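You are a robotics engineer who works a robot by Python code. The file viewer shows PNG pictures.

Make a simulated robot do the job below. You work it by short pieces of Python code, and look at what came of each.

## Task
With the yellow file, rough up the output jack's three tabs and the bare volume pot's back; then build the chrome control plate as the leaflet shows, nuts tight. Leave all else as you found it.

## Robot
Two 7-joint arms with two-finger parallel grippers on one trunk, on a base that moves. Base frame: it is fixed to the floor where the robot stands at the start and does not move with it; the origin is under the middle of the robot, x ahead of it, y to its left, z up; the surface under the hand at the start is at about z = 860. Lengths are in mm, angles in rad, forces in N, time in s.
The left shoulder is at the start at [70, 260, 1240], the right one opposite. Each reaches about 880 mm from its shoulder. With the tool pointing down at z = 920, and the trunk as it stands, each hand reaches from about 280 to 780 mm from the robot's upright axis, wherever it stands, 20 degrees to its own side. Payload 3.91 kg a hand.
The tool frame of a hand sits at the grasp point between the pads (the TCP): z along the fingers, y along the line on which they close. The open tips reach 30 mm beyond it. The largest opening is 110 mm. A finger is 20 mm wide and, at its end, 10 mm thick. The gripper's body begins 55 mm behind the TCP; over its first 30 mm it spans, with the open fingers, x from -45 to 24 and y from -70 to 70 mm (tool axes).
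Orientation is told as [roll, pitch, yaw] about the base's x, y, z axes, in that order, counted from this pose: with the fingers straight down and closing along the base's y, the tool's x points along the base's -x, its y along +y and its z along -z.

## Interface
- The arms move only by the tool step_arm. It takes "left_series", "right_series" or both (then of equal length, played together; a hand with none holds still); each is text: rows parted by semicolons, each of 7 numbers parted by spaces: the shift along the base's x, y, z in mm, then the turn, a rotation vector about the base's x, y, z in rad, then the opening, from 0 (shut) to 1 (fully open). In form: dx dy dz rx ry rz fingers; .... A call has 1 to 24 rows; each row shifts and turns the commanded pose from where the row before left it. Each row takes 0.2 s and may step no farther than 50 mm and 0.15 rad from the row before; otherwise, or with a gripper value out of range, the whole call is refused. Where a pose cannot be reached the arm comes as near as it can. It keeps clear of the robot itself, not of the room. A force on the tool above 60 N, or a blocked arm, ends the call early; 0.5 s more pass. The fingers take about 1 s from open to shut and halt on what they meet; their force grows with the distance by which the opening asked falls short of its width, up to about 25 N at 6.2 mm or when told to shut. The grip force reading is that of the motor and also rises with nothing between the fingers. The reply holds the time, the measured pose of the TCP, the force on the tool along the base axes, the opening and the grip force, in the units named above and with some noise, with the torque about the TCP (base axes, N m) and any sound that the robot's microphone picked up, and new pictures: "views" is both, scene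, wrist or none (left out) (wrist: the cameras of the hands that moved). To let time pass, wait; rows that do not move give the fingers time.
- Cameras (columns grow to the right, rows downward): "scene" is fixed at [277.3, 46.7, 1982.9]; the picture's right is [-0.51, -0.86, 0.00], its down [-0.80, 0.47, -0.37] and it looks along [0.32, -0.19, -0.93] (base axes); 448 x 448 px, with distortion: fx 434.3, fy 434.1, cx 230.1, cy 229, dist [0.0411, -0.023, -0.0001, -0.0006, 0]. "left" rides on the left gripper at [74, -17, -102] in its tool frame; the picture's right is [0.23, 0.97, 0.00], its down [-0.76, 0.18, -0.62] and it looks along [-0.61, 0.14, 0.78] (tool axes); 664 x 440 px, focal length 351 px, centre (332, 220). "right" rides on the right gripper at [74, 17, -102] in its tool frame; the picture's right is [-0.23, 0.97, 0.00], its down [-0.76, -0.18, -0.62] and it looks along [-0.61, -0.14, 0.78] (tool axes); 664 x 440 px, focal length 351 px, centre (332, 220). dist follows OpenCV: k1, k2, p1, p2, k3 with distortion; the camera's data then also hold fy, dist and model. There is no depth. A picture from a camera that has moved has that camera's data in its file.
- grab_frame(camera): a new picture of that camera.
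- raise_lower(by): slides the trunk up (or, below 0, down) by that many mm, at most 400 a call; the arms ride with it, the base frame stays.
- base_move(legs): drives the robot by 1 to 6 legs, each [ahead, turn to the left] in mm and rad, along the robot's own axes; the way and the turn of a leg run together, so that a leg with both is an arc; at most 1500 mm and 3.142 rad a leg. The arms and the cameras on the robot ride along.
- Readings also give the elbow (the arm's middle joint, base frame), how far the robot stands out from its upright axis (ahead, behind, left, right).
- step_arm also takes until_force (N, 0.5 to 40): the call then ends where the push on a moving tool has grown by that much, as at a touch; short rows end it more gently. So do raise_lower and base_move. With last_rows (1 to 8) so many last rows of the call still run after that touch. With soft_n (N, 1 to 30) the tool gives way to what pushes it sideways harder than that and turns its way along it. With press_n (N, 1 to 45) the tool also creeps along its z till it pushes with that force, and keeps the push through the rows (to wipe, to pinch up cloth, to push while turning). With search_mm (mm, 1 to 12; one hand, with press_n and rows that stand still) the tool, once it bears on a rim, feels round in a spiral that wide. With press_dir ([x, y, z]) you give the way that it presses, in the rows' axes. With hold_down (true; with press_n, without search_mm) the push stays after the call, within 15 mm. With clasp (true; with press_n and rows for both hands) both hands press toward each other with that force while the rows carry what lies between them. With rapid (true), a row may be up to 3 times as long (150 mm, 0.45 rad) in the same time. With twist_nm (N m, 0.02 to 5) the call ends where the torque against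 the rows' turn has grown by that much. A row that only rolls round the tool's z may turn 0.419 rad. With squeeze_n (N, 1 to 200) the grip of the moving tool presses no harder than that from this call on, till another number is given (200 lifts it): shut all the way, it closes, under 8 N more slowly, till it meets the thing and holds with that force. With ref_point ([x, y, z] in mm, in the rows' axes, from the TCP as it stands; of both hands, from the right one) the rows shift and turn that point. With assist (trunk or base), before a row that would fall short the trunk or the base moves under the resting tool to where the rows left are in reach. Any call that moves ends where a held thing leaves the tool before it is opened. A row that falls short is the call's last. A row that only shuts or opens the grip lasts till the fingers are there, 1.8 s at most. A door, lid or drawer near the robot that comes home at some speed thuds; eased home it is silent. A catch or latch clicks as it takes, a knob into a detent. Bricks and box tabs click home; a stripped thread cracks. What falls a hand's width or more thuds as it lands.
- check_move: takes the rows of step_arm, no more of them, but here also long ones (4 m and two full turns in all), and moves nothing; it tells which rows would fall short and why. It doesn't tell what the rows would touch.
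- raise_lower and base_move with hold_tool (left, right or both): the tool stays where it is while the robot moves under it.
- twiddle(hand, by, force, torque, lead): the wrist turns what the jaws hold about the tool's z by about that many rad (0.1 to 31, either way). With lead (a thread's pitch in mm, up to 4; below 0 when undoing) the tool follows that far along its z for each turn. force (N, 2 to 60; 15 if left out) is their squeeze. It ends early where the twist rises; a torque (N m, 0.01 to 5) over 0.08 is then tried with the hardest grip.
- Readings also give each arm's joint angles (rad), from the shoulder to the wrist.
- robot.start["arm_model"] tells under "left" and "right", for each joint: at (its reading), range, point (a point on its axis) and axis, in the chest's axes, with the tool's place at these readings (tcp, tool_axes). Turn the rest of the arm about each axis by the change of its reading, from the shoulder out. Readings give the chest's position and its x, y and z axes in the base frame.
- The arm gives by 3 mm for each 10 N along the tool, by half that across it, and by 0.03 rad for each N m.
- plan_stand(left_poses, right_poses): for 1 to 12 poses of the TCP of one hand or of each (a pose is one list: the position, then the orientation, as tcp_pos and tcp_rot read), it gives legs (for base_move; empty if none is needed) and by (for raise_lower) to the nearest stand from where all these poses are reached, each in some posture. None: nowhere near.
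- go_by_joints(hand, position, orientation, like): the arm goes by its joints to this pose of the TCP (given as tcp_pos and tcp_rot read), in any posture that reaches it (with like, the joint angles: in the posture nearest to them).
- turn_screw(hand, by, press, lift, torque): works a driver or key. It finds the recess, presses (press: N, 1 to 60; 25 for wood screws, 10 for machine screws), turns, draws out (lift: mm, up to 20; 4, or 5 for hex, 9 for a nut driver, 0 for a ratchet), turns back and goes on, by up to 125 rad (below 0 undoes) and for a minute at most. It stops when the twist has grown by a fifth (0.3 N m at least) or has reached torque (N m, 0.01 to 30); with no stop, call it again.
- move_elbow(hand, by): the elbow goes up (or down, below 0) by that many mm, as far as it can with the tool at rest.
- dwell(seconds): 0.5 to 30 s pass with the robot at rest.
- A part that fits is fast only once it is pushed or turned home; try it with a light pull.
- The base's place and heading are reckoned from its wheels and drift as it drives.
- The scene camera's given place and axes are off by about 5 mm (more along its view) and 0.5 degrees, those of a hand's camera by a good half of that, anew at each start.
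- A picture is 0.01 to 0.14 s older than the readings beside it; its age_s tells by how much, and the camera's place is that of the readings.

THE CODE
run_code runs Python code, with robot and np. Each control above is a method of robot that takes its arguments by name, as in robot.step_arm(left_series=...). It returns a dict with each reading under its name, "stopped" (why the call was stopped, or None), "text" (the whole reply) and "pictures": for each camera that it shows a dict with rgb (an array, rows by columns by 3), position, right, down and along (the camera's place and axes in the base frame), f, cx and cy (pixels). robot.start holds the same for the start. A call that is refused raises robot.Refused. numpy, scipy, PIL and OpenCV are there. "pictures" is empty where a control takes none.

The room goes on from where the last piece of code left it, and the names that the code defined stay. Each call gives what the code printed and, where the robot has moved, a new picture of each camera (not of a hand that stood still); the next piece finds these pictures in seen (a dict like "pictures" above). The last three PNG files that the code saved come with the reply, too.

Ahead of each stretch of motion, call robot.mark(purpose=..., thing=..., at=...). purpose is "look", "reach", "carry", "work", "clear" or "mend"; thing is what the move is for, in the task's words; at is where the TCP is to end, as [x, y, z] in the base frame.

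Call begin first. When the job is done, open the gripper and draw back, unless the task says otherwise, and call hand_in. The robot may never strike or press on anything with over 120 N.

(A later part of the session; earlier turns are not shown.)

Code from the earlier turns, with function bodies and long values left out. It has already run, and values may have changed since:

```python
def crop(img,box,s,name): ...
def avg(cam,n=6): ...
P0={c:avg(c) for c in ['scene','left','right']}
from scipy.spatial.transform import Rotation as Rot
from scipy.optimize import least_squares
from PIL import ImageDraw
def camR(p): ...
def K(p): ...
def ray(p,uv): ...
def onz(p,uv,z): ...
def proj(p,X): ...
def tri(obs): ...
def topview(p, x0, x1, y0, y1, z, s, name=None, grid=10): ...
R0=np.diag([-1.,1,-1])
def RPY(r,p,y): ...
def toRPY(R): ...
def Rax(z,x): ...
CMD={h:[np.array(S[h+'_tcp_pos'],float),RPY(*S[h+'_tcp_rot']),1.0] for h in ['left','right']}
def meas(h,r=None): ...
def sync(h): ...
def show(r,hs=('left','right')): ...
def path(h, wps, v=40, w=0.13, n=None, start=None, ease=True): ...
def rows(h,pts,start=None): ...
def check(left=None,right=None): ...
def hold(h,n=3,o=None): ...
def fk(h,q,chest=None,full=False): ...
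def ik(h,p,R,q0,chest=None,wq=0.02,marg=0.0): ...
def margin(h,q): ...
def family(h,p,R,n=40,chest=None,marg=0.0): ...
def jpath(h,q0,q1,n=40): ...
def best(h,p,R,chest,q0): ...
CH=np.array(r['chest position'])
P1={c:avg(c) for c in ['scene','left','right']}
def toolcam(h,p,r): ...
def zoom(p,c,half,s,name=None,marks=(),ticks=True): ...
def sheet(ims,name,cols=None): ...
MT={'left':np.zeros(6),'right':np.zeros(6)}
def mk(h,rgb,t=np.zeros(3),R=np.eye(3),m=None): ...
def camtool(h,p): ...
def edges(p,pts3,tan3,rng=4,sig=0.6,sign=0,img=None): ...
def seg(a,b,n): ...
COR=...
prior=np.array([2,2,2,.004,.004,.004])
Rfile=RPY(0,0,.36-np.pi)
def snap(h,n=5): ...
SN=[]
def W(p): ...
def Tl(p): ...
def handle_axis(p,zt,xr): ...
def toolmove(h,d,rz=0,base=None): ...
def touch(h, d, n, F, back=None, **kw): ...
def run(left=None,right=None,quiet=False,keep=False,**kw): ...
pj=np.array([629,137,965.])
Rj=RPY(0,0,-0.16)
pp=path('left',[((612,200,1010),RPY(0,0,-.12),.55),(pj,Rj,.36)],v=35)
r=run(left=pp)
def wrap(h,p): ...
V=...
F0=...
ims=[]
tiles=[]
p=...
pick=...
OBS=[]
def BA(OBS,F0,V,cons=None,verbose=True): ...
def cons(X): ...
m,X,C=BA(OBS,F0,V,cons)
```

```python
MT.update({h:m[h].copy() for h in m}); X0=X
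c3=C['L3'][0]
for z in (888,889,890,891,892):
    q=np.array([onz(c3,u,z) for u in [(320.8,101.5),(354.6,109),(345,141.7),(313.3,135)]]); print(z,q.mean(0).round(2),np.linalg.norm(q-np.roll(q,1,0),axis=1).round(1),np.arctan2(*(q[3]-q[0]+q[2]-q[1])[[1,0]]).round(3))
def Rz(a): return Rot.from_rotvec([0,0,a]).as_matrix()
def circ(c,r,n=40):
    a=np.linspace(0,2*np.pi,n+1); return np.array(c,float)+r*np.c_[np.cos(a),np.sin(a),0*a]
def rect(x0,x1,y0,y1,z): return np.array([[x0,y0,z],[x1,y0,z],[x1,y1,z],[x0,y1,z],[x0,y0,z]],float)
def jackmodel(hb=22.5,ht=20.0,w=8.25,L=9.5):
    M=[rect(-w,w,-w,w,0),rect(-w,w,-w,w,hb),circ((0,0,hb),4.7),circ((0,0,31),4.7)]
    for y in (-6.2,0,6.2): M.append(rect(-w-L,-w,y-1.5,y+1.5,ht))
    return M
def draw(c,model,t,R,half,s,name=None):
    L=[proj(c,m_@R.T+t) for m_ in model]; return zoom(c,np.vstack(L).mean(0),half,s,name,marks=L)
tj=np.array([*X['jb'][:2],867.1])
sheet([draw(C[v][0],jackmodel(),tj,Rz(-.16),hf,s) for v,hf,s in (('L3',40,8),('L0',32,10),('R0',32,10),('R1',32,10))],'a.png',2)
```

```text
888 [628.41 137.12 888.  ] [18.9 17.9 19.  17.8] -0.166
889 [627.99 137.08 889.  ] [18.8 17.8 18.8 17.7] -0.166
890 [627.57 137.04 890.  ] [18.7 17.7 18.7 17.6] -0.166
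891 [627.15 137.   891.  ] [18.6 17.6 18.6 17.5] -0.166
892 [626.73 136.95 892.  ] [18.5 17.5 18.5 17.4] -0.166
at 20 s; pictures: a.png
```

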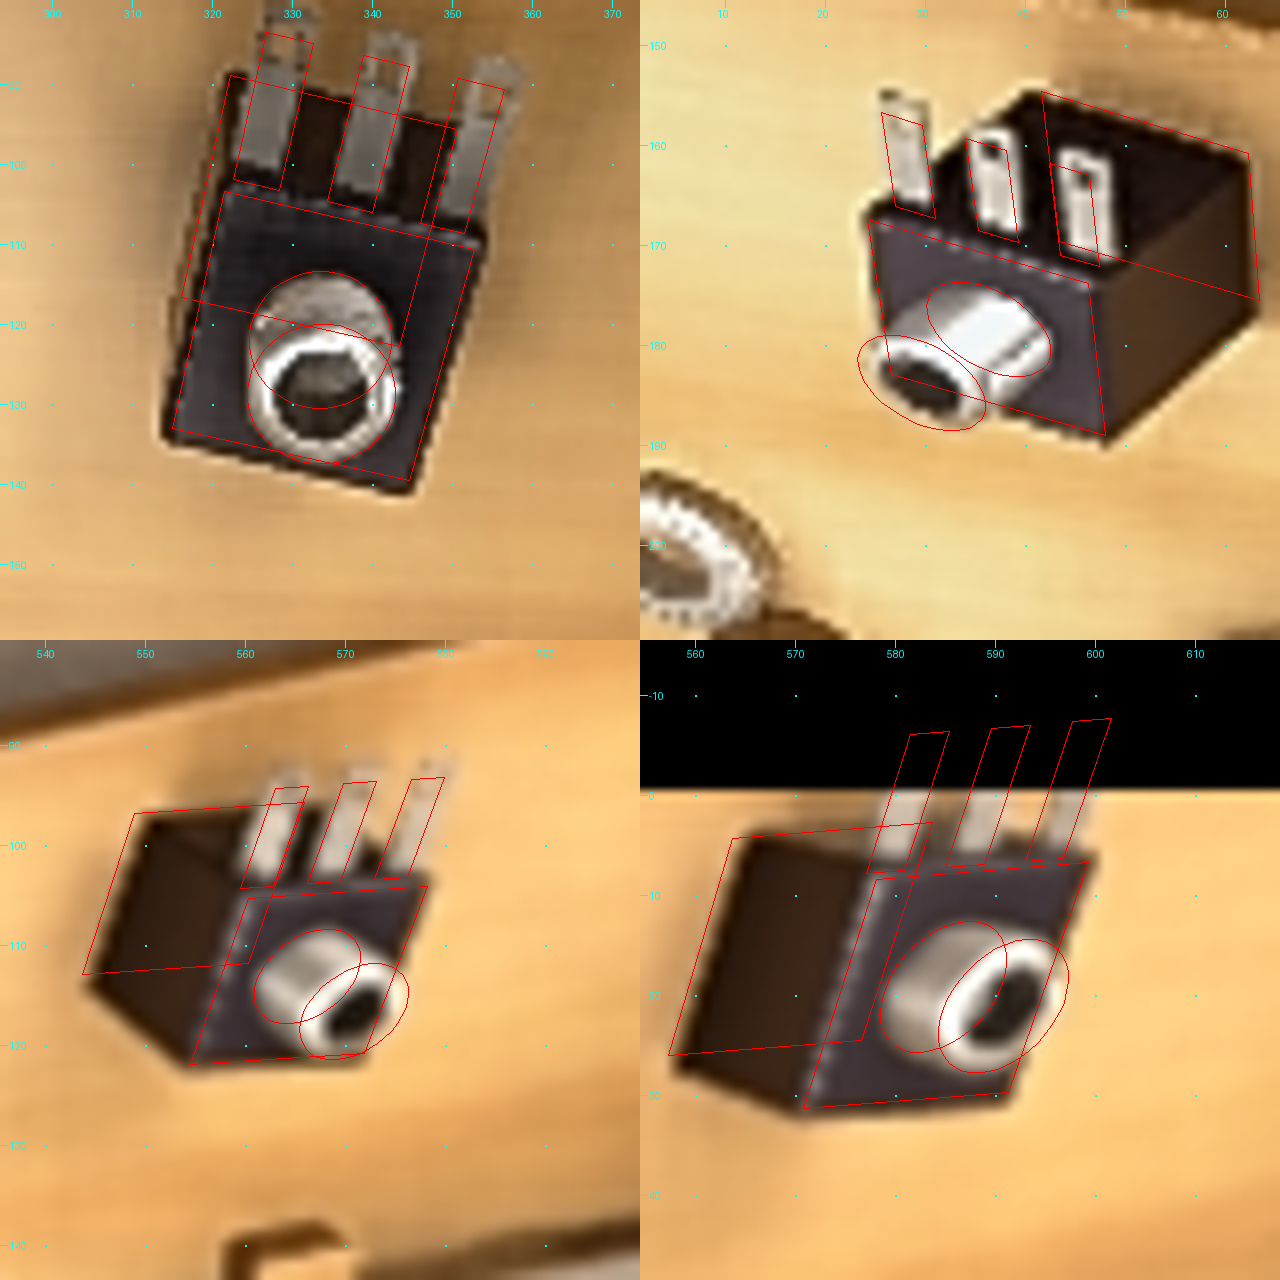

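```python
pL=np.array([590,70,1060.]); RfL=Rax((0,-1,0),(0,0,-1)); RfR=Rax((0,1,0),(1,0,0))
pR=pL+np.array([-47,-42,-17.])
a=[(np.array([620,137,1000.]),RPY(0,0,-.16),.16),(pL,RfL,.16),(pL,RfL,.16),(pL,RfL,.16)]
b=[(np.array([500,-120,1020.]),Rfile,0.08),(pR+[0,-60,-15],RfR,0.08),(pR,RfR,0.08),(pR+[-32,0,0],RfR,0.08)]
check(left=a,right=b)
for h,p_,R_ in (('left',pL,RfL),('right',pR,RfR)): print(h); family(h,p_,R_,n=14,chest=CH)
```

```text
every row is in reach
left
   [ 1.27  0.79 -1.72  1.81  0.13  0.55  1.23] elbow [ 425.  507. 1150.] m 0.70
   [ 0.59  0.25 -0.08  1.69 -1.47  0.24  0.71] elbow [379. 352. 951.] m 0.00
right
   [ 1.45  0.52 -2.17  1.9   0.52  0.24 -0.31] elbow [ 486. -425. 1183.] m 0.40
   [ 0.8   0.55 -1.06  1.9  -0.45  0.25 -0.6 ] elbow [ 403. -432. 1017.] m 0.61
   [ 0.67  0.46 -0.81  1.89 -0.69  0.22 -0.67] elbow [ 384. -406.  980.] m 0.62
   [ 0.5   0.18 -0.33  1.85 -1.21  0.09 -0.81] elbow [ 355. -319.  926.] m 0.26
   [ 0.47  0.02 -0.1   1.81 -1.47 -0.   -0.86] elbow [ 348. -264.  916.] m 0.00
at 20 s; pictures: scene
```

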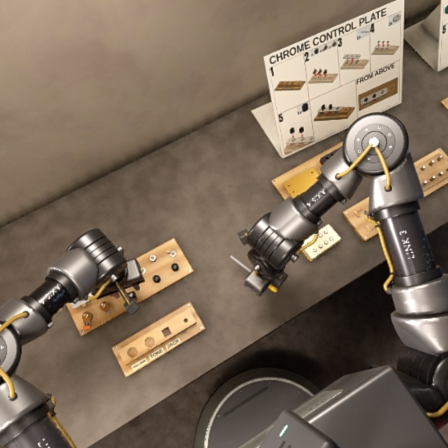

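```python
_,t3,R3=C['L3']
def rel(h,t,R,tp,tR):
    # actual pose (t,R) now; want (tp,tR): return commanded pose
    return CMD[h][0]+(np.array(tp,float)-t), tR@R.T@CMD[h][1]
Rj=RPY(0,0,-.166); tp=np.array([*X0['jb'][:2],906.])-3*Rj[:,0]
pc,Rc=rel('left',t3,R3,tp,Rj); print(t3,tp,pc)
robot.mark(purpose='reach',thing='output jack',at=tp.round(1).tolist())
r=run(left=path('left',[(pc+[0,0,28],Rc,.32),(pc,Rc,.30)],v=16))
p=snap('left')
def jackmodel(hb=22,ht=19.3,w=8.8,L=10.3):
    M=[rect(-w,w,-w,w,hb),circ((0,0,hb),4.7),circ((0,0,30),4.5)]
    for y in (-6.4,0,6.4): M.append(rect(-w-L,-w,y-1.65,y+1.65,ht))
    return M
draw(Tl(p),jackmodel(),np.array([3,0,38.]),R0,70,8,'a.png')
```

```text
[629.31490337 137.14295356 964.37446253] [630.58299884 136.62410137 906.        ] [630.26809547 136.48114781 906.62553747]
left pos [629.8, 138.6, 904.5] rot [-0.003, -0.001, -0.175] F [-0.3, -0.2, 0.5] T [0.01, -0.01, 0.0] open 32.9 gf 0.0
['clock: 22.2', "left joints allow a turn about the tool's z of: [5.934, -0.349]"] stopped None
snap 4 left cam-cmd [ 1.8  2.9 -1. ] meas-cmd [-0.5  2.1 -2.1] rot [ 0.0021  0.0009 -0.0006] [ 0.0016 -0.0007 -0.0033]
at 22 s; pictures: scene, left, a.png
```

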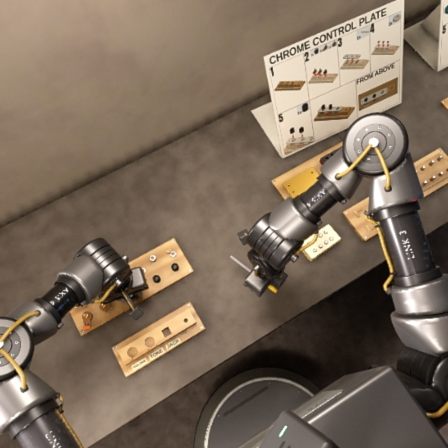

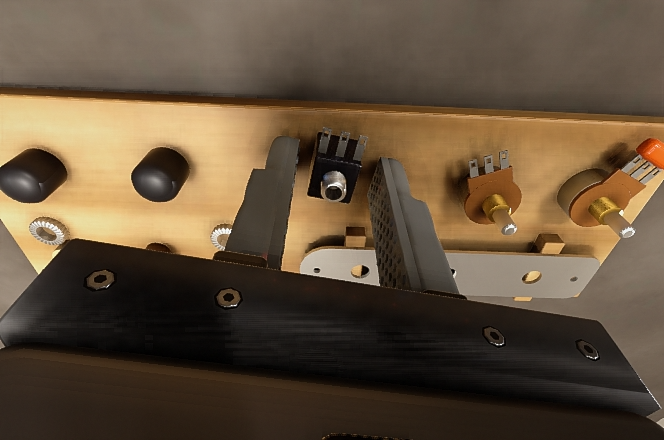

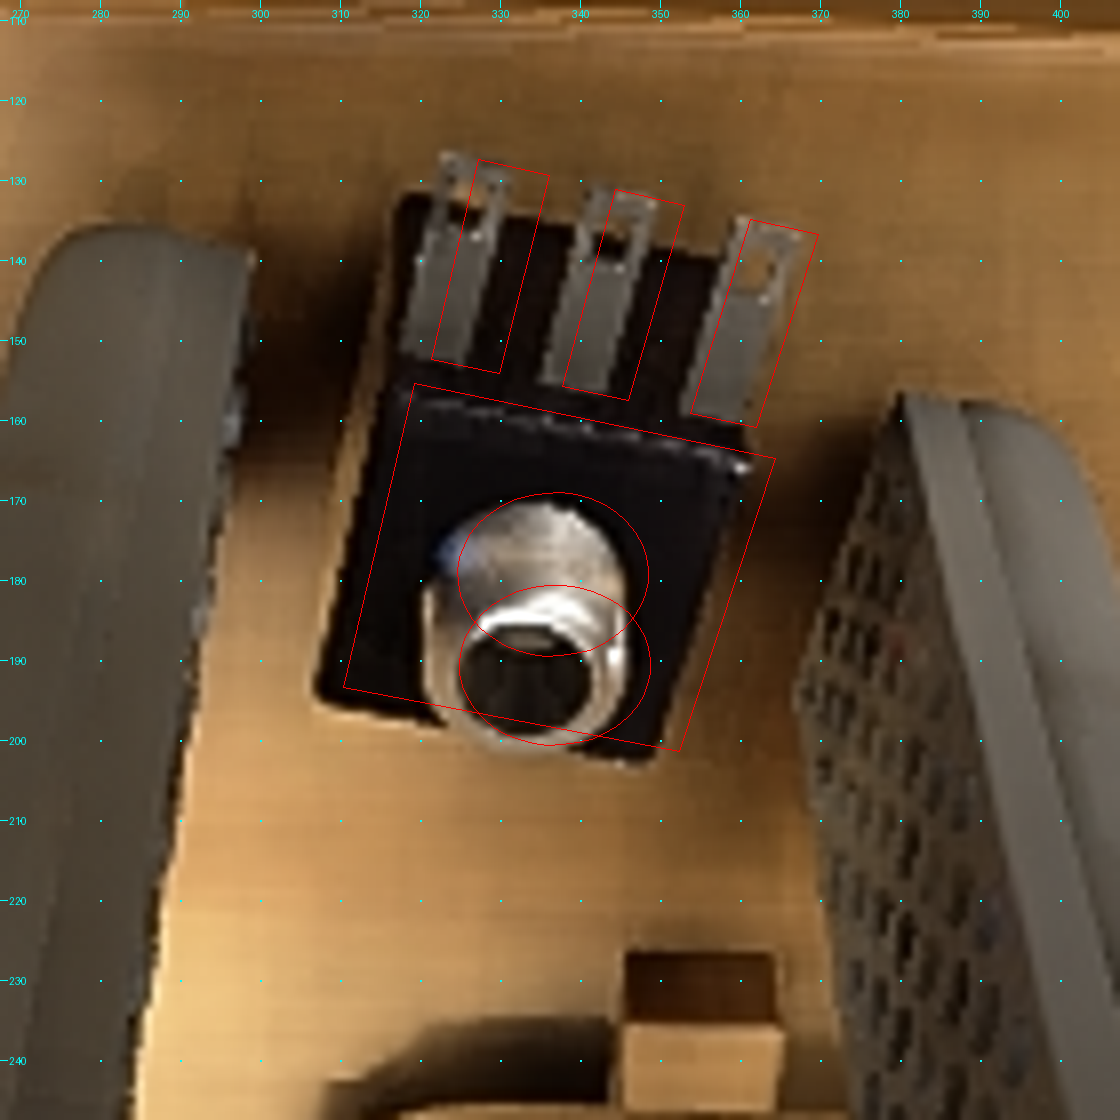

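```python
pc,Rc=toolmove('left',(0,-1.3,0))
robot.mark(purpose='reach',thing='output jack',at=pc.round(1).tolist())
r=run(left=[(pc,Rc,.30),(pc,Rc,0.),(pc,Rc,0.)])
JACK_HOME=(CMD['left'][0].copy(),CMD['left'][1].copy())
p=snap('left'); JG=p
draw(Tl(p),jackmodel(),np.array([3,0,38.]),R0,70,8,'a.png')
assert 14<r['left_opening']<19
a=path('left',[(pc+[0,0,45],Rc,0),(pL,RfL,0)],v=35,w=.14)
pRs=pR+[-15,-45,-20]
b=path('right',[(pRs,RfR,0)],n=len(a))
print(len(a),len(b)); check(left=a,right=b)
```

```text
left pos [629.2, 136.6, 904.2] rot [-0.003, 0.001, -0.175] F [-0.1, 0.0, 0.8] T [0.03, 0.04, 0.01] open 16.9 gf 24.9
['clock: 23.3', "left joints allow a turn about the tool's z of: [5.934, -0.349]"] stopped None
snap 5 left cam-cmd [ 2.2  2.5 -1.2] meas-cmd [-0.8  1.4 -2.4] rot [ 0.0015 -0.0004 -0.0013] [ 0.002   0.0013 -0.0033]
18 18
every row is in reach
at 23 s; pictures: scene, left, a.png
```

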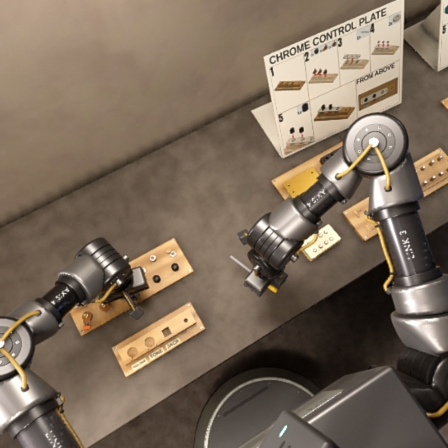

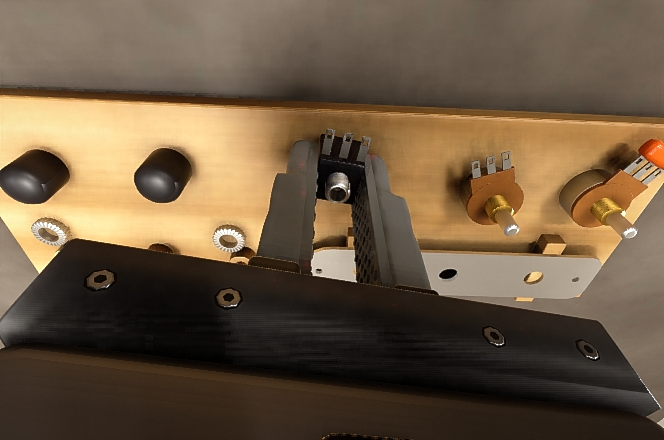

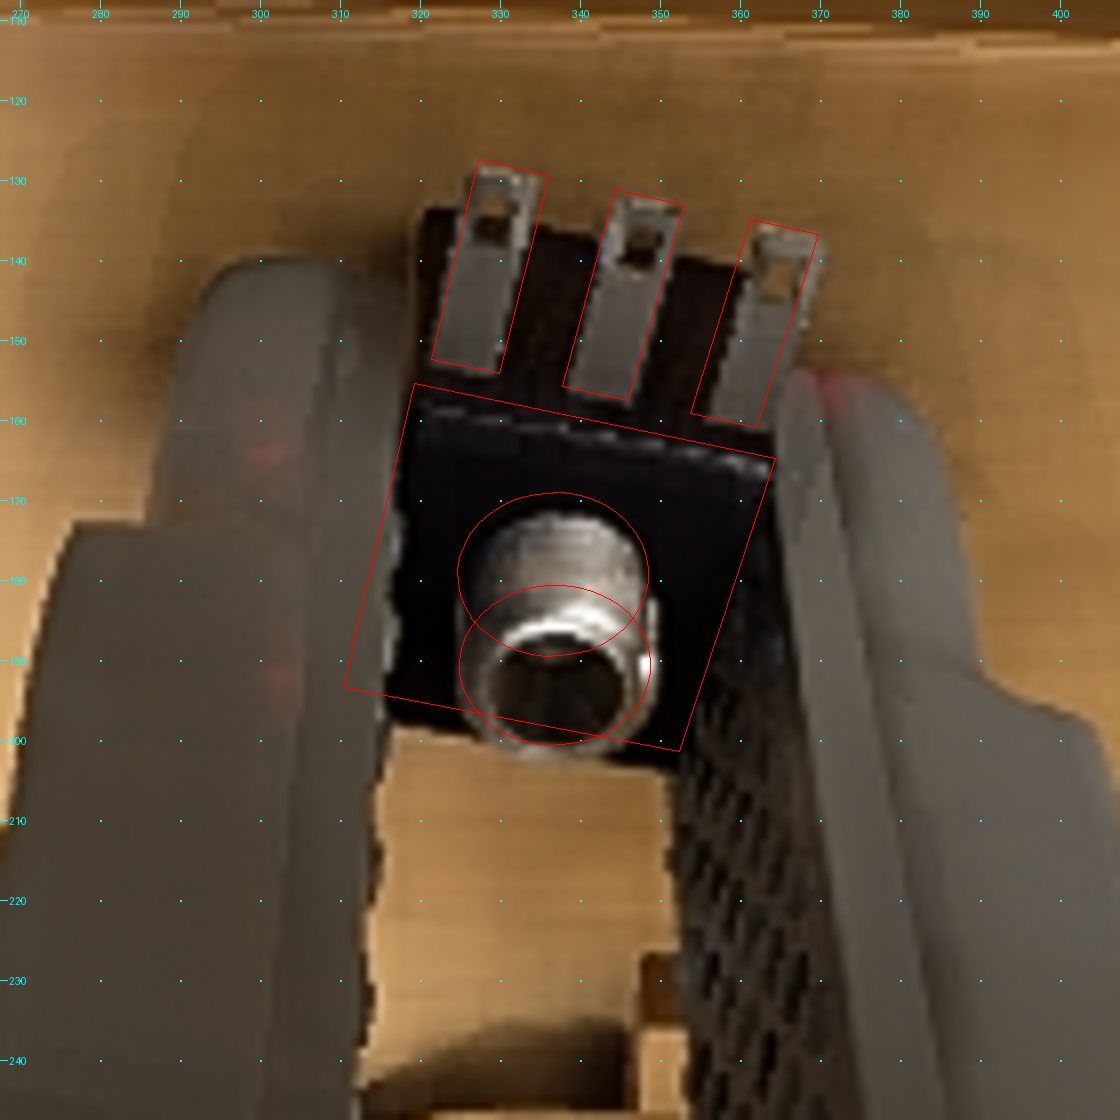

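```python
robot.mark(purpose='carry',thing='output jack and yellow file',at=pL.tolist())
r=run(left=a,right=b); print(r['left_joint angles'],r['right_joint angles'])
pl_=snap('left'); pr_=snap('right')
zoom(pl_,(340,110),(160,110),4,'a.png'); zoom(pr_,(340,110),(160,110),4,'b.png')
```

```text
left pos [588.3, 71.5, 1059.1] rot [1.442, -1.57, -3.008] F [-0.6, -0.2, -1.4] T [-0.03, -0.01, -0.02] open 16.9 gf 24.8
right pos [527.0, -17.5, 1024.0] rot [-1.57, 0.002, 3.14] F [-0.4, -0.5, -0.3] T [0.0, 0.01, 0.02] open 8.9 gf 24.7
['clock: 27.4', "left joints allow a turn about the tool's z of: [4.363, -1.92]", "right joints allow a turn about the tool's z of: [3.491, -2.618]"] stopped None
[1.299, 0.791, -1.784, 1.819, 0.176, 0.541, 1.237] [1.164, 0.719, -1.763, 1.957, 0.154, 0.34, -0.483]
snap 6 left cam-cmd [-0.1  4.1  0.6] meas-cmd [-1.7  1.5 -0.9] rot [ 0.0002 -0.0012  0.0058] [ 0.0001 -0.0008  0.0048]
snap 7 right cam-cmd [-1.  -0.9 -1. ] meas-cmd [-1.  -0.5  1. ] rot [-0.0008 -0.0006 -0.0004] [-0.0008 -0.002  -0.0016]
at 27 s; pictures: scene, right, left, a.png, b.png
```

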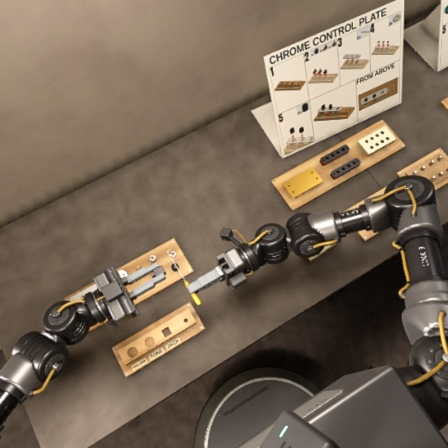

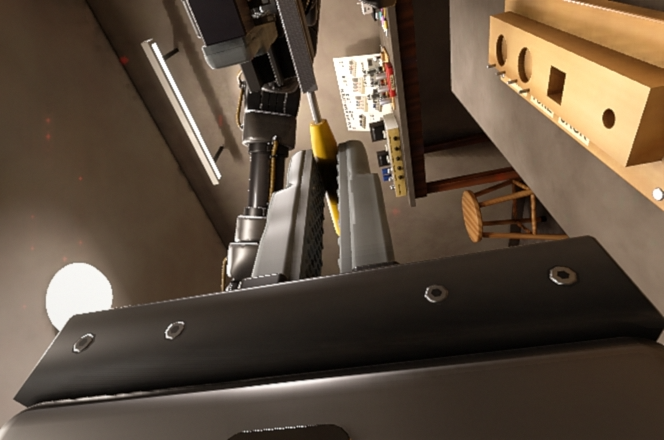

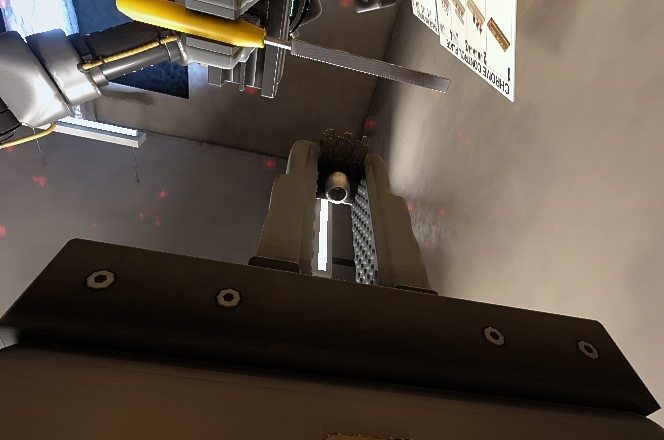

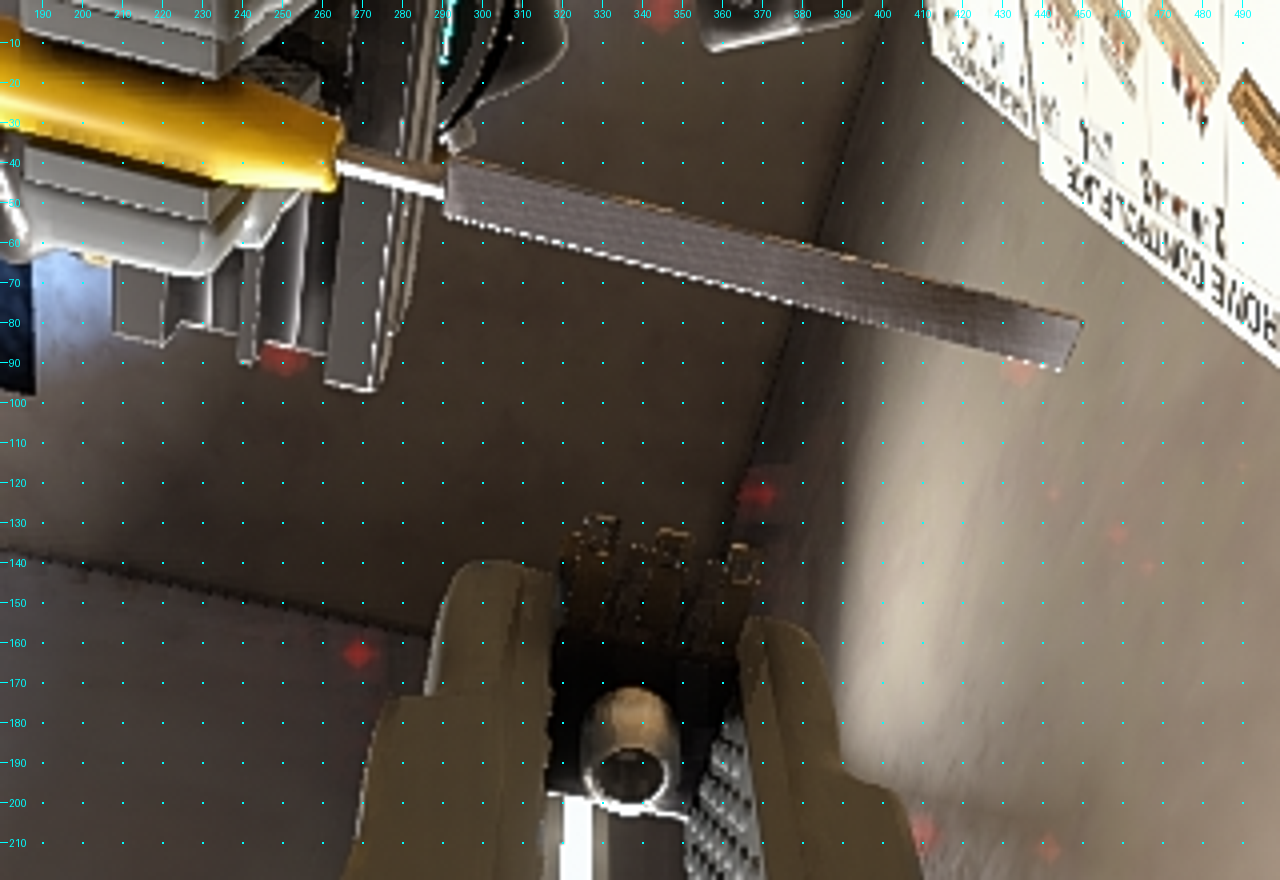

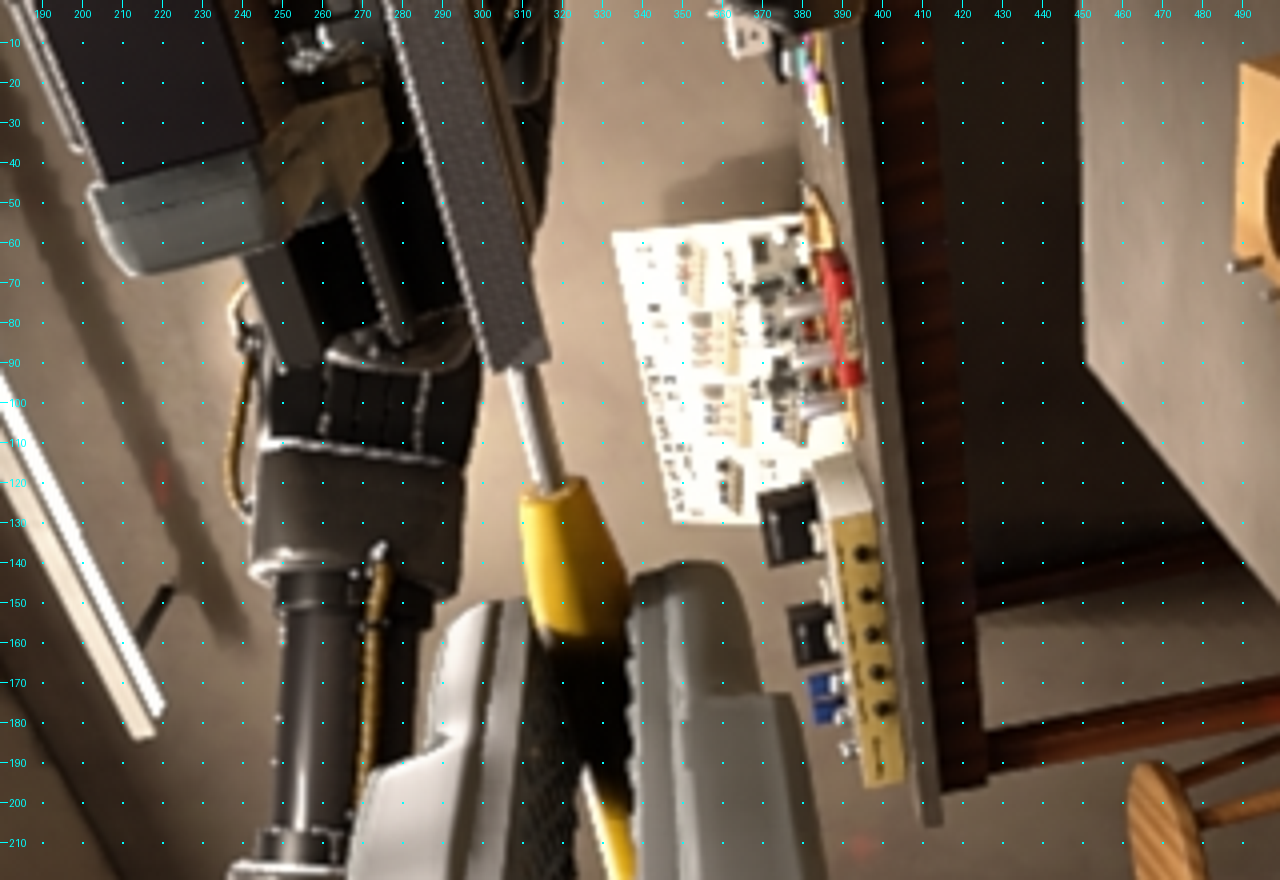

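```python
def pose(p):
    t1,R1=p['tool'];t2,R2=p['meas']; return (t1+t2)/2,Rot.from_matrix([R1,R2]).mean().as_matrix()
tL,RL=pose(pl_); tR,RR=pose(pr_)
# left camera expressed in right tool frame
cLR=mk('left',pl_['rgb'],RR.T@(tL-tR),RR.T@RL)
def ony(c,uv,y):
    o,v=ray(c,uv); return o+v*(y-o[1])/v[1]
for u in [(264,39),(291,45.5),(447,85.5)]: print(ony(cLR,u,0).round(1))
cR=Tl(SN[2])
for u in [(317,122),(309.5,91),(286,2)]: print(onz(cR,u,25.5).round(1))
L=[]
for s in (-1,1):
    y=s*4.45; L.append(np.array([[10,y,20],[10,y,30],[-10,y,30],[-10,y,20]]))
zoom(cLR,(240,35),(70,35),9,'a.png',marks=[proj(cLR,l) for l in L])
zoom(cLR,(370,65),(90,40),7,'b.png')
print(RL.T@(tR-tL),Rot.from_matrix(RL.T@RR).as_rotvec())
```

```text
[23.8  0.  31.7]
[35.1  0.  31.4]
[105.1   0.   33.8]
[22.4 -0.2 25.5]
[34.3  0.1 25.5]
[62.3  0.3 25.5]
[ 36.78909192 -62.59815637  90.14886771] [-2.21846823 -2.21909846 -0.00799685]
at 27 s; pictures: a.png, b.png
```

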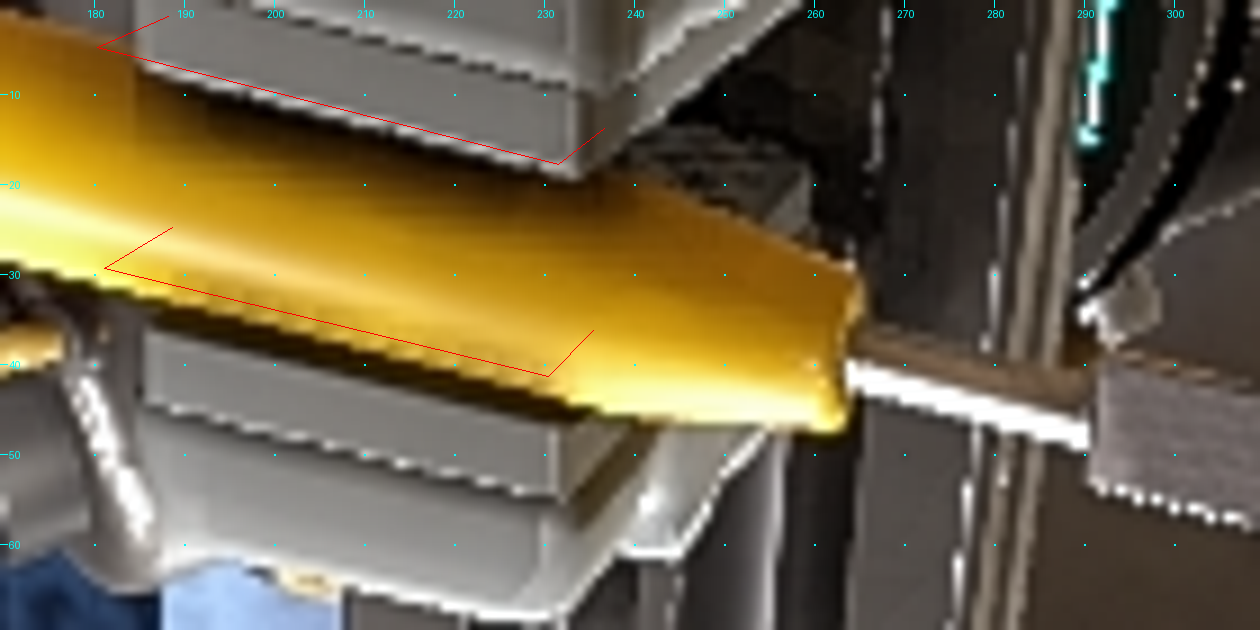

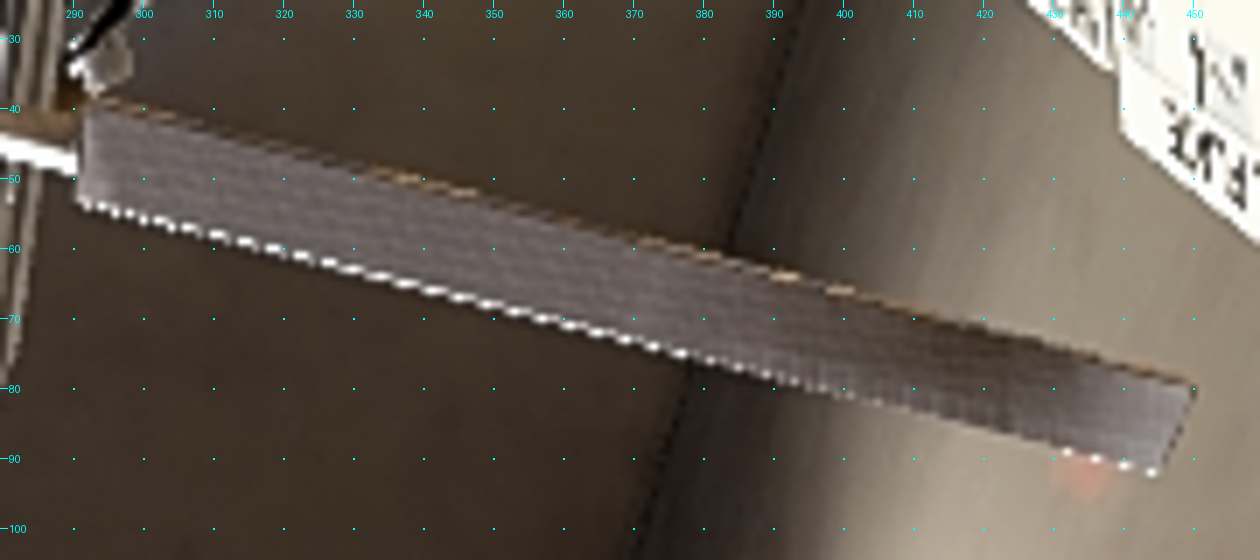

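```python
def about(h,pivot_tool,rv_base,shift=(0,0,0),base=None):
    p,R,_=base or CMD[h]; c=p+R@np.array(pivot_tool,float); Q=Rot.from_rotvec(rv_base).as_matrix()
    return c+Q@(p-c)+np.array(shift,float),Q@R
pc,Rc=about('right',(62,0,28),(0,0,-.042),(0,51,5.5))
robot.mark(purpose='reach',thing="output jack's three tabs",at=pc.round(1).tolist())
r=run(right=path('right',[(pc,Rc,0)],v=15))
pl2=snap('left',8); pr2=snap('right',8)
def gam(p,g=.55):
    q=dict(p); q['rgb']=(255*(p['rgb']/255.)**g).astype(np.uint8); return q
zoom(gam(pl2),(340,110),(180,110),4,'a.png'); zoom(gam(pr2),(310,100),(120,100),5,'b.png')
```

```text
right pos [527.5, 35.6, 1028.7] rot [-1.57, -0.001, 3.105] F [0.1, -0.5, 0.0] T [0.01, -0.01, 0.03] open 8.9 gf 24.7
['clock: 29.1', "right joints allow a turn about the tool's z of: [3.665, -2.618]"] stopped None
snap 8 left cam-cmd [-1.1  2.3 -0.9] meas-cmd [-1.1  0.3 -0.7] rot [ 0.0031 -0.0023  0.007 ] [ 0.0026 -0.0011  0.0038]
snap 9 right cam-cmd [-0.7 -1.8  0.1] meas-cmd [ 0.6 -1.   0.2] rot [-0.0009 -0.0005  0.004 ] [-0.0008  0.001   0.0054]
at 29 s; pictures: scene, right, left, a.png, b.png
```

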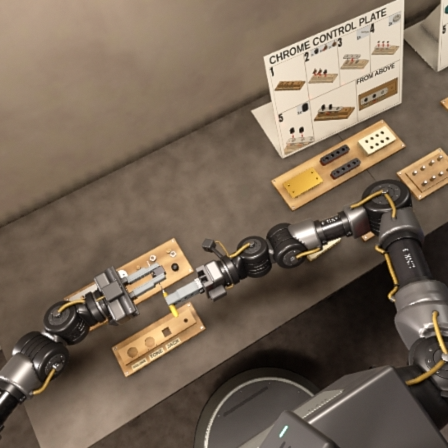

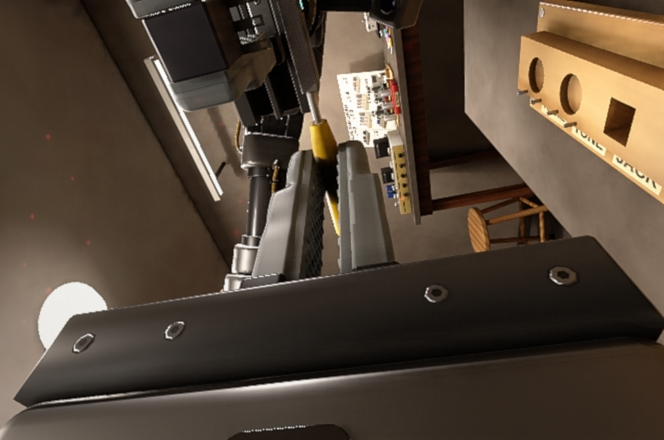

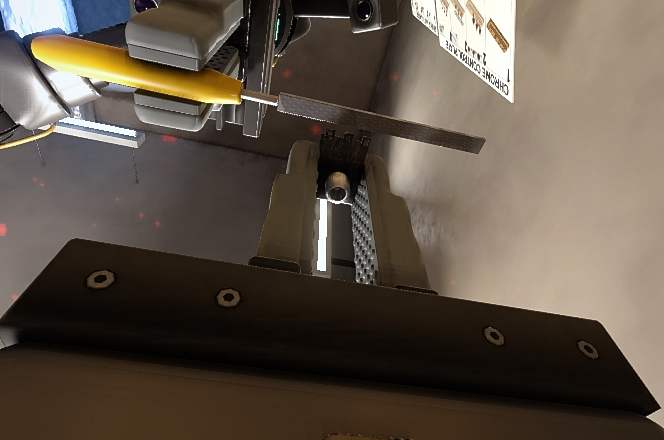

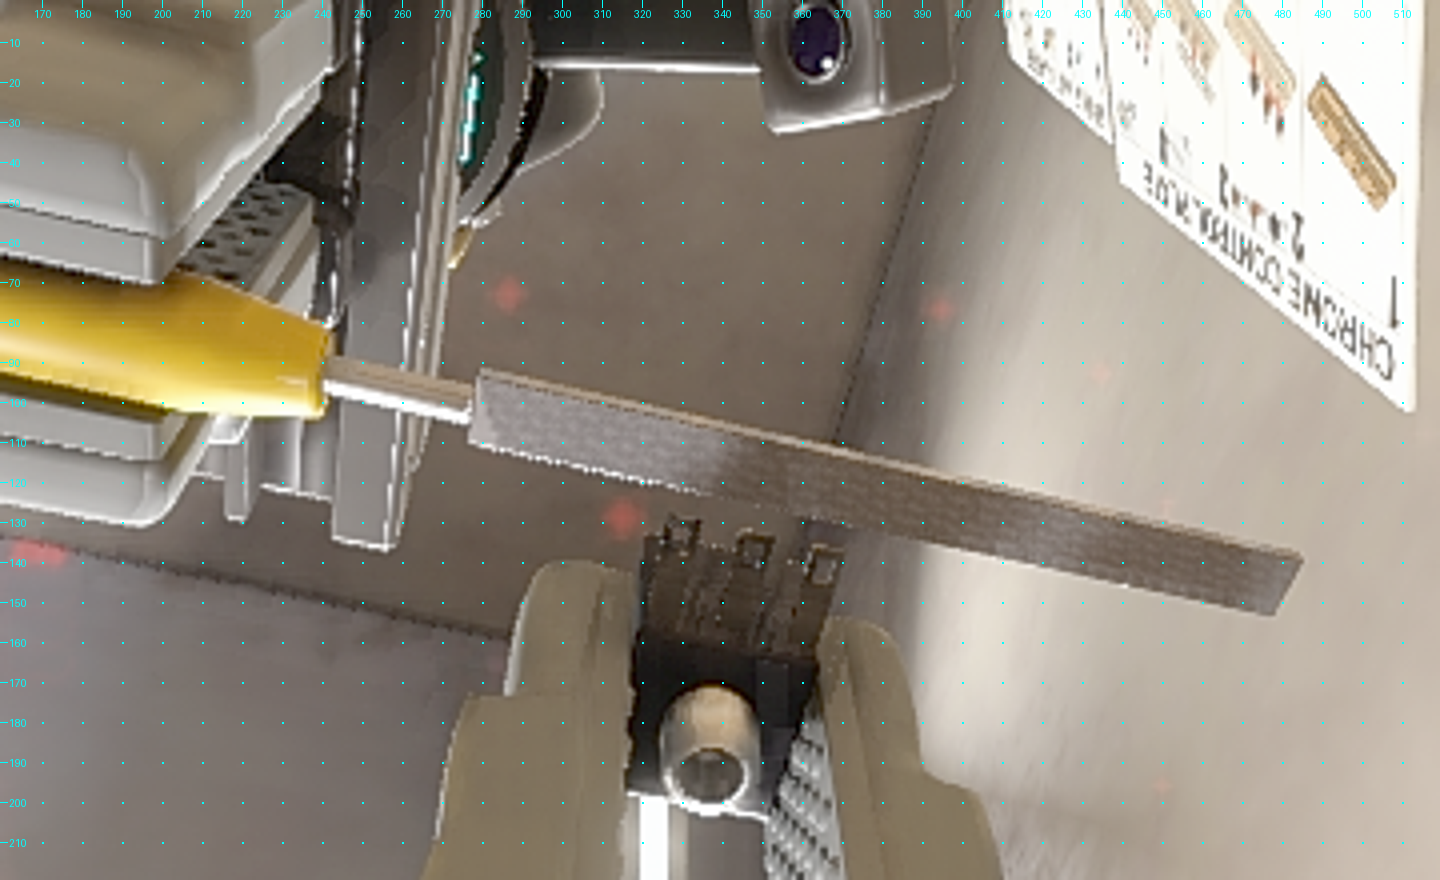

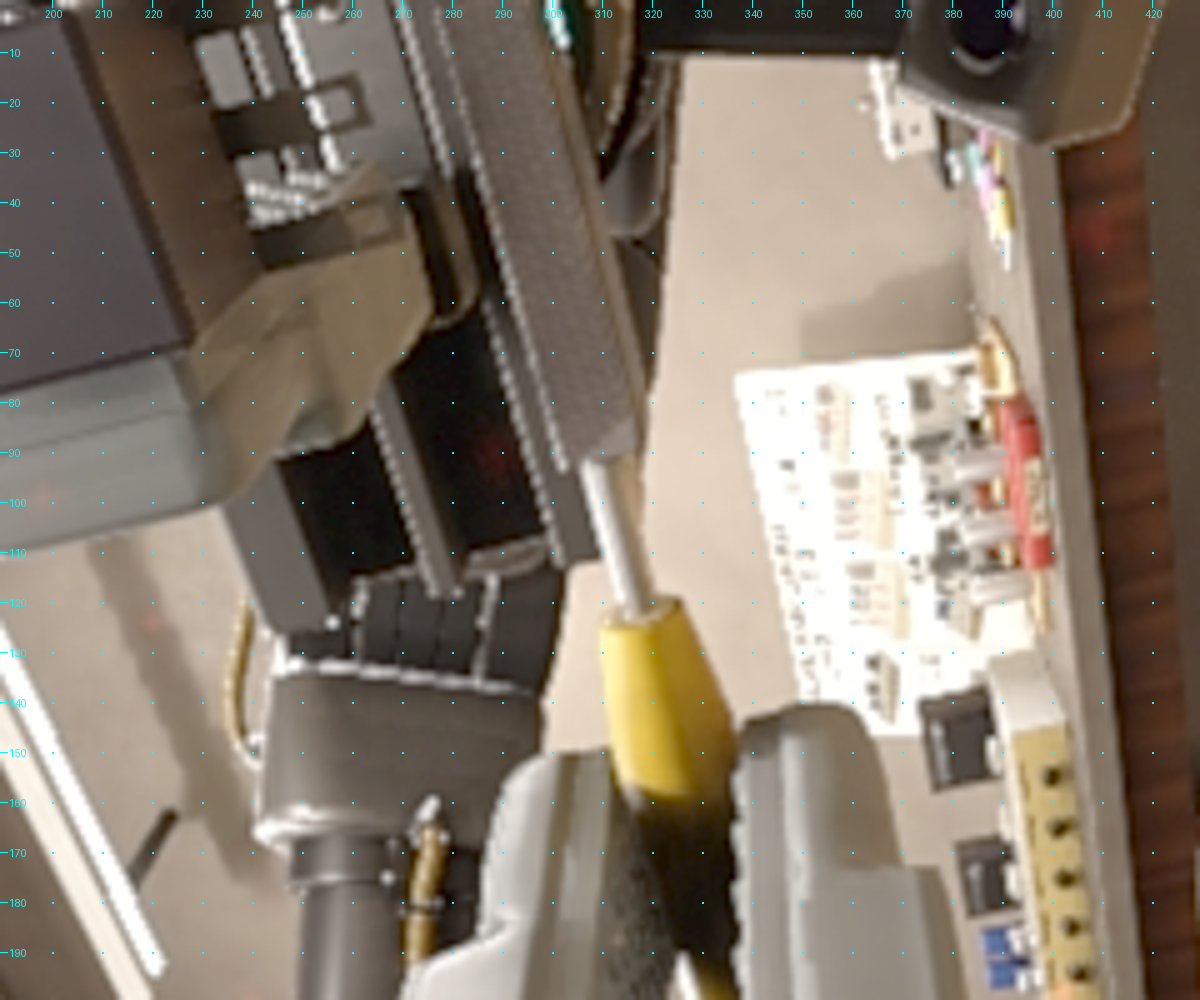

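```python
def relpose(pl,pr):
    tL,RL=pose(pl); tR,RR=pose(pr); return RL.T@(tR-tL),RL.T@RR
T1=relpose(pl_,pr_);T2=relpose(pl2,pr2)
cl=Tl(pl2); cr=Tl(pr2)
def filepts(fp,xs,side,face):
    y0,z0,sy,sz,roll,w,th=fp[:7]; xs=np.atleast_1d(np.array(xs,float))
    return np.c_[xs,y0+sy*xs+side*w/2,z0+sz*(xs-10)+face*th/2+roll*side*w/2]
def linedist(c,A,u):
    a,b=proj(c,A); d=(b-a)/np.linalg.norm(b-a); return (u[0]-a[0])*d[1]-(u[1]-a[1])*d[0]
def unp(x):
    fp=x[:9]; Ts=[(T[0]+x[9+6*i:12+6*i],Rot.from_rotvec(x[12+6*i:15+6*i]).as_matrix()@T[1]) for i,T in enumerate((T1,T2))]; return fp,Ts,x[21:]
pr0=np.array([0,25.7,0,.04,0,6,1.5,34,104]); ps=np.array([.3,.7,.006,.03,.04,.3,.3,2,3])
def f(x):
    fp,Ts,(xe,zt,yo)=unp(x); r=[]
    for (t,R),us,fc in zip(Ts,([(291.7,39),(290.5,53.5),(450,80.3),(444.5,92)],[(279.5,93.3),(276.8,110),(484.5,139),(477,153)]),[(233.5,19.5),(199,70.3)]):
        Pp=np.vstack([filepts(fp,fp[7],1,1),filepts(fp,fp[7],-1,1),filepts(fp,fp[8],1,1),filepts(fp,fp[8],-1,1)])
        r.append(((proj(cl,Pp@R.T+t)-us)/.5).ravel()); r.append((proj(cl,R@[9.6,4.45,30]+t)-fc)/1.2)
    r.append((proj(cr,filepts(fp,fp[7],-1,1))-(301,92.5))/.8); r.append((proj(cr,filepts(fp,fp[7],1,1))-(317,89))/.8)
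    r.append([linedist(cr,filepts(fp,[35,70],-1,-1),(276.3,0))/.6])
    t,R=Ts[1]
    tb=np.array([[xe,yo+y+s*1.65,zt] for y in (-6.4,0,6.4) for s in (-1,1)])
    r.append(((proj(cl,tb)-[(326.5,128),(335,129.7),(344.5,131.5),(353,133.3),(362,135.3),(370.5,137)])/.6).ravel())
    r.append(((proj(cr,(tb[:4]+[0,0,.5]-t)@R)-[(269,47),(266.5,38.5),(263.5,23),(260.5,14)])/.7).ravel())
    r+=[(fp-pr0)/ps,x[9:21]/([1,1,1,.003,.003,.003]*2),[(zt-17.5)/1]]
    return np.concatenate(r)
s=least_squares(f,np.r_[pr0,np.zeros(12),22,17.5,0],x_scale='jac'); sd=np.sqrt(np.diag(np.linalg.inv(s.jac.T@s.jac)))
np.set_printoptions(suppress=True,linewidth=160)
FP,Ts,tab=unp(s.x); print(FP.round(3),sd[:9].round(3)); print(s.x[9:].round(3),sd[21:].round(2)); print(s.fun.round(1))
t,R=Ts[1]; print((filepts(FP,[34,62,104],0,-1)@R.T+t).round(2))
```

```text
[ -0.332  26.207   0.003   0.041   0.009   5.639   1.477  33.777 105.083] [0.178 0.478 0.003 0.011 0.033 0.117 0.293 0.136 0.487]
[-0.707  1.225 -0.441 -0.     0.     0.001  0.427  1.145  0.974  0.001 -0.     0.001 22.857 16.675 -0.314] [0.19 0.45 0.1 ]
[ 0.8  0.3 -0.9 -0.7 -0.2 -0.8  0.1  0.6 -0.1  0.8 -0.5 -0.6  0.3 -0.2  0.3 -0.1 -0.3  0.4 -0.5  1.4  1.  -0.4 -0.4 -0.5 -0.9  0.6 -0.5  1.4 -0.  -0.4  0.
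  0.2  0.2 -1.  -0.1 -0.7  0.3  1.4  0.4  0.1 -3.3 -0.3  3.5 -1.2 -0.6 -1.1  0.7  0.4  0.   0.2 -1.2 -0.1 -0.1  0.4 -0.7  1.2 -0.4 -0.   0.1  0.2  0.4  1.1
  1.   0.3 -0.1  0.2 -0.8]
[[ 30.7  -25.99  11.85]
 [ 30.81   2.03  11.93]
 [ 30.98  44.07  12.05]]
at 29 s; pictures: none, as the robot has not moved
```

```python
pc=CMD['right'][0]+[2,-1.5,13.0]
robot.mark(purpose='reach',thing="output jack's three tabs",at=(pc+[0,-4,0]).round(1).tolist())
r=run(right=path('right',[(pc,None,0)],v=7))
p,R,o=CMD['right']
r=run(right=[(p+[0,-1.0*(i+1),0],R,0) for i in range(8)],until_force=2.0,keep=(0,1,0))
print(r['left_force'],r['left_ft_torque'],CMD['right'][0]-p)
pl3=snap('left',8); pr3=snap('right',8)
zoom(gam(pl3),(345,150),(70,50),9,'a.png'); zoom(gam(pr3),(290,70),(70,70),7,'b.png')
```

```text
right pos [529.3, 35.1, 1040.7] rot [-1.57, -0.003, 3.105] F [-0.6, 0.0, 0.4] T [0.01, 0.02, 0.04] open 8.9 gf 24.6
['clock: 30.2', "right joints allow a turn about the tool's z of: [3.491, -2.618]"] stopped None
right pos [527.3, 29.6, 1040.8] rot [-1.57, -0.003, 3.105] F [0.1, -0.4, 0.2] T [-0.01, -0.02, 0.01] open 8.9 gf 25.0
['clock: 32.1', "right joints allow a turn about the tool's z of: [3.491, -2.618]", "stopped in row 7 (right hand): the force on the tool changed by as much as was asked; the commanded pose now lies on the row's line, as far along as the tool got"] stopped stopped in row 7 (right hand): the force on the tool changed by as much as was asked; the commanded pose now lies on the row's line, as far along as the tool got
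[1.0, -0.1, -1.1] [-0.01, -0.01, 0.0] [ 0.         -5.52792686  0.        ]
snap 10 left cam-cmd [-1.   1.8 -1. ] meas-cmd [-0.9 -0.1 -0.8] rot [ 0.0032 -0.0021  0.007 ] [ 0.0027 -0.0008  0.0068]
snap 11 right cam-cmd [-1.1 -0.1 -2.4] meas-cmd [-1.6  0.  -0.7] rot [-0.0009  0.0013  0.0049] [-0.0007  0.003   0.0054]
at 32 s; pictures: scene, right, left, a.png, b.png
```

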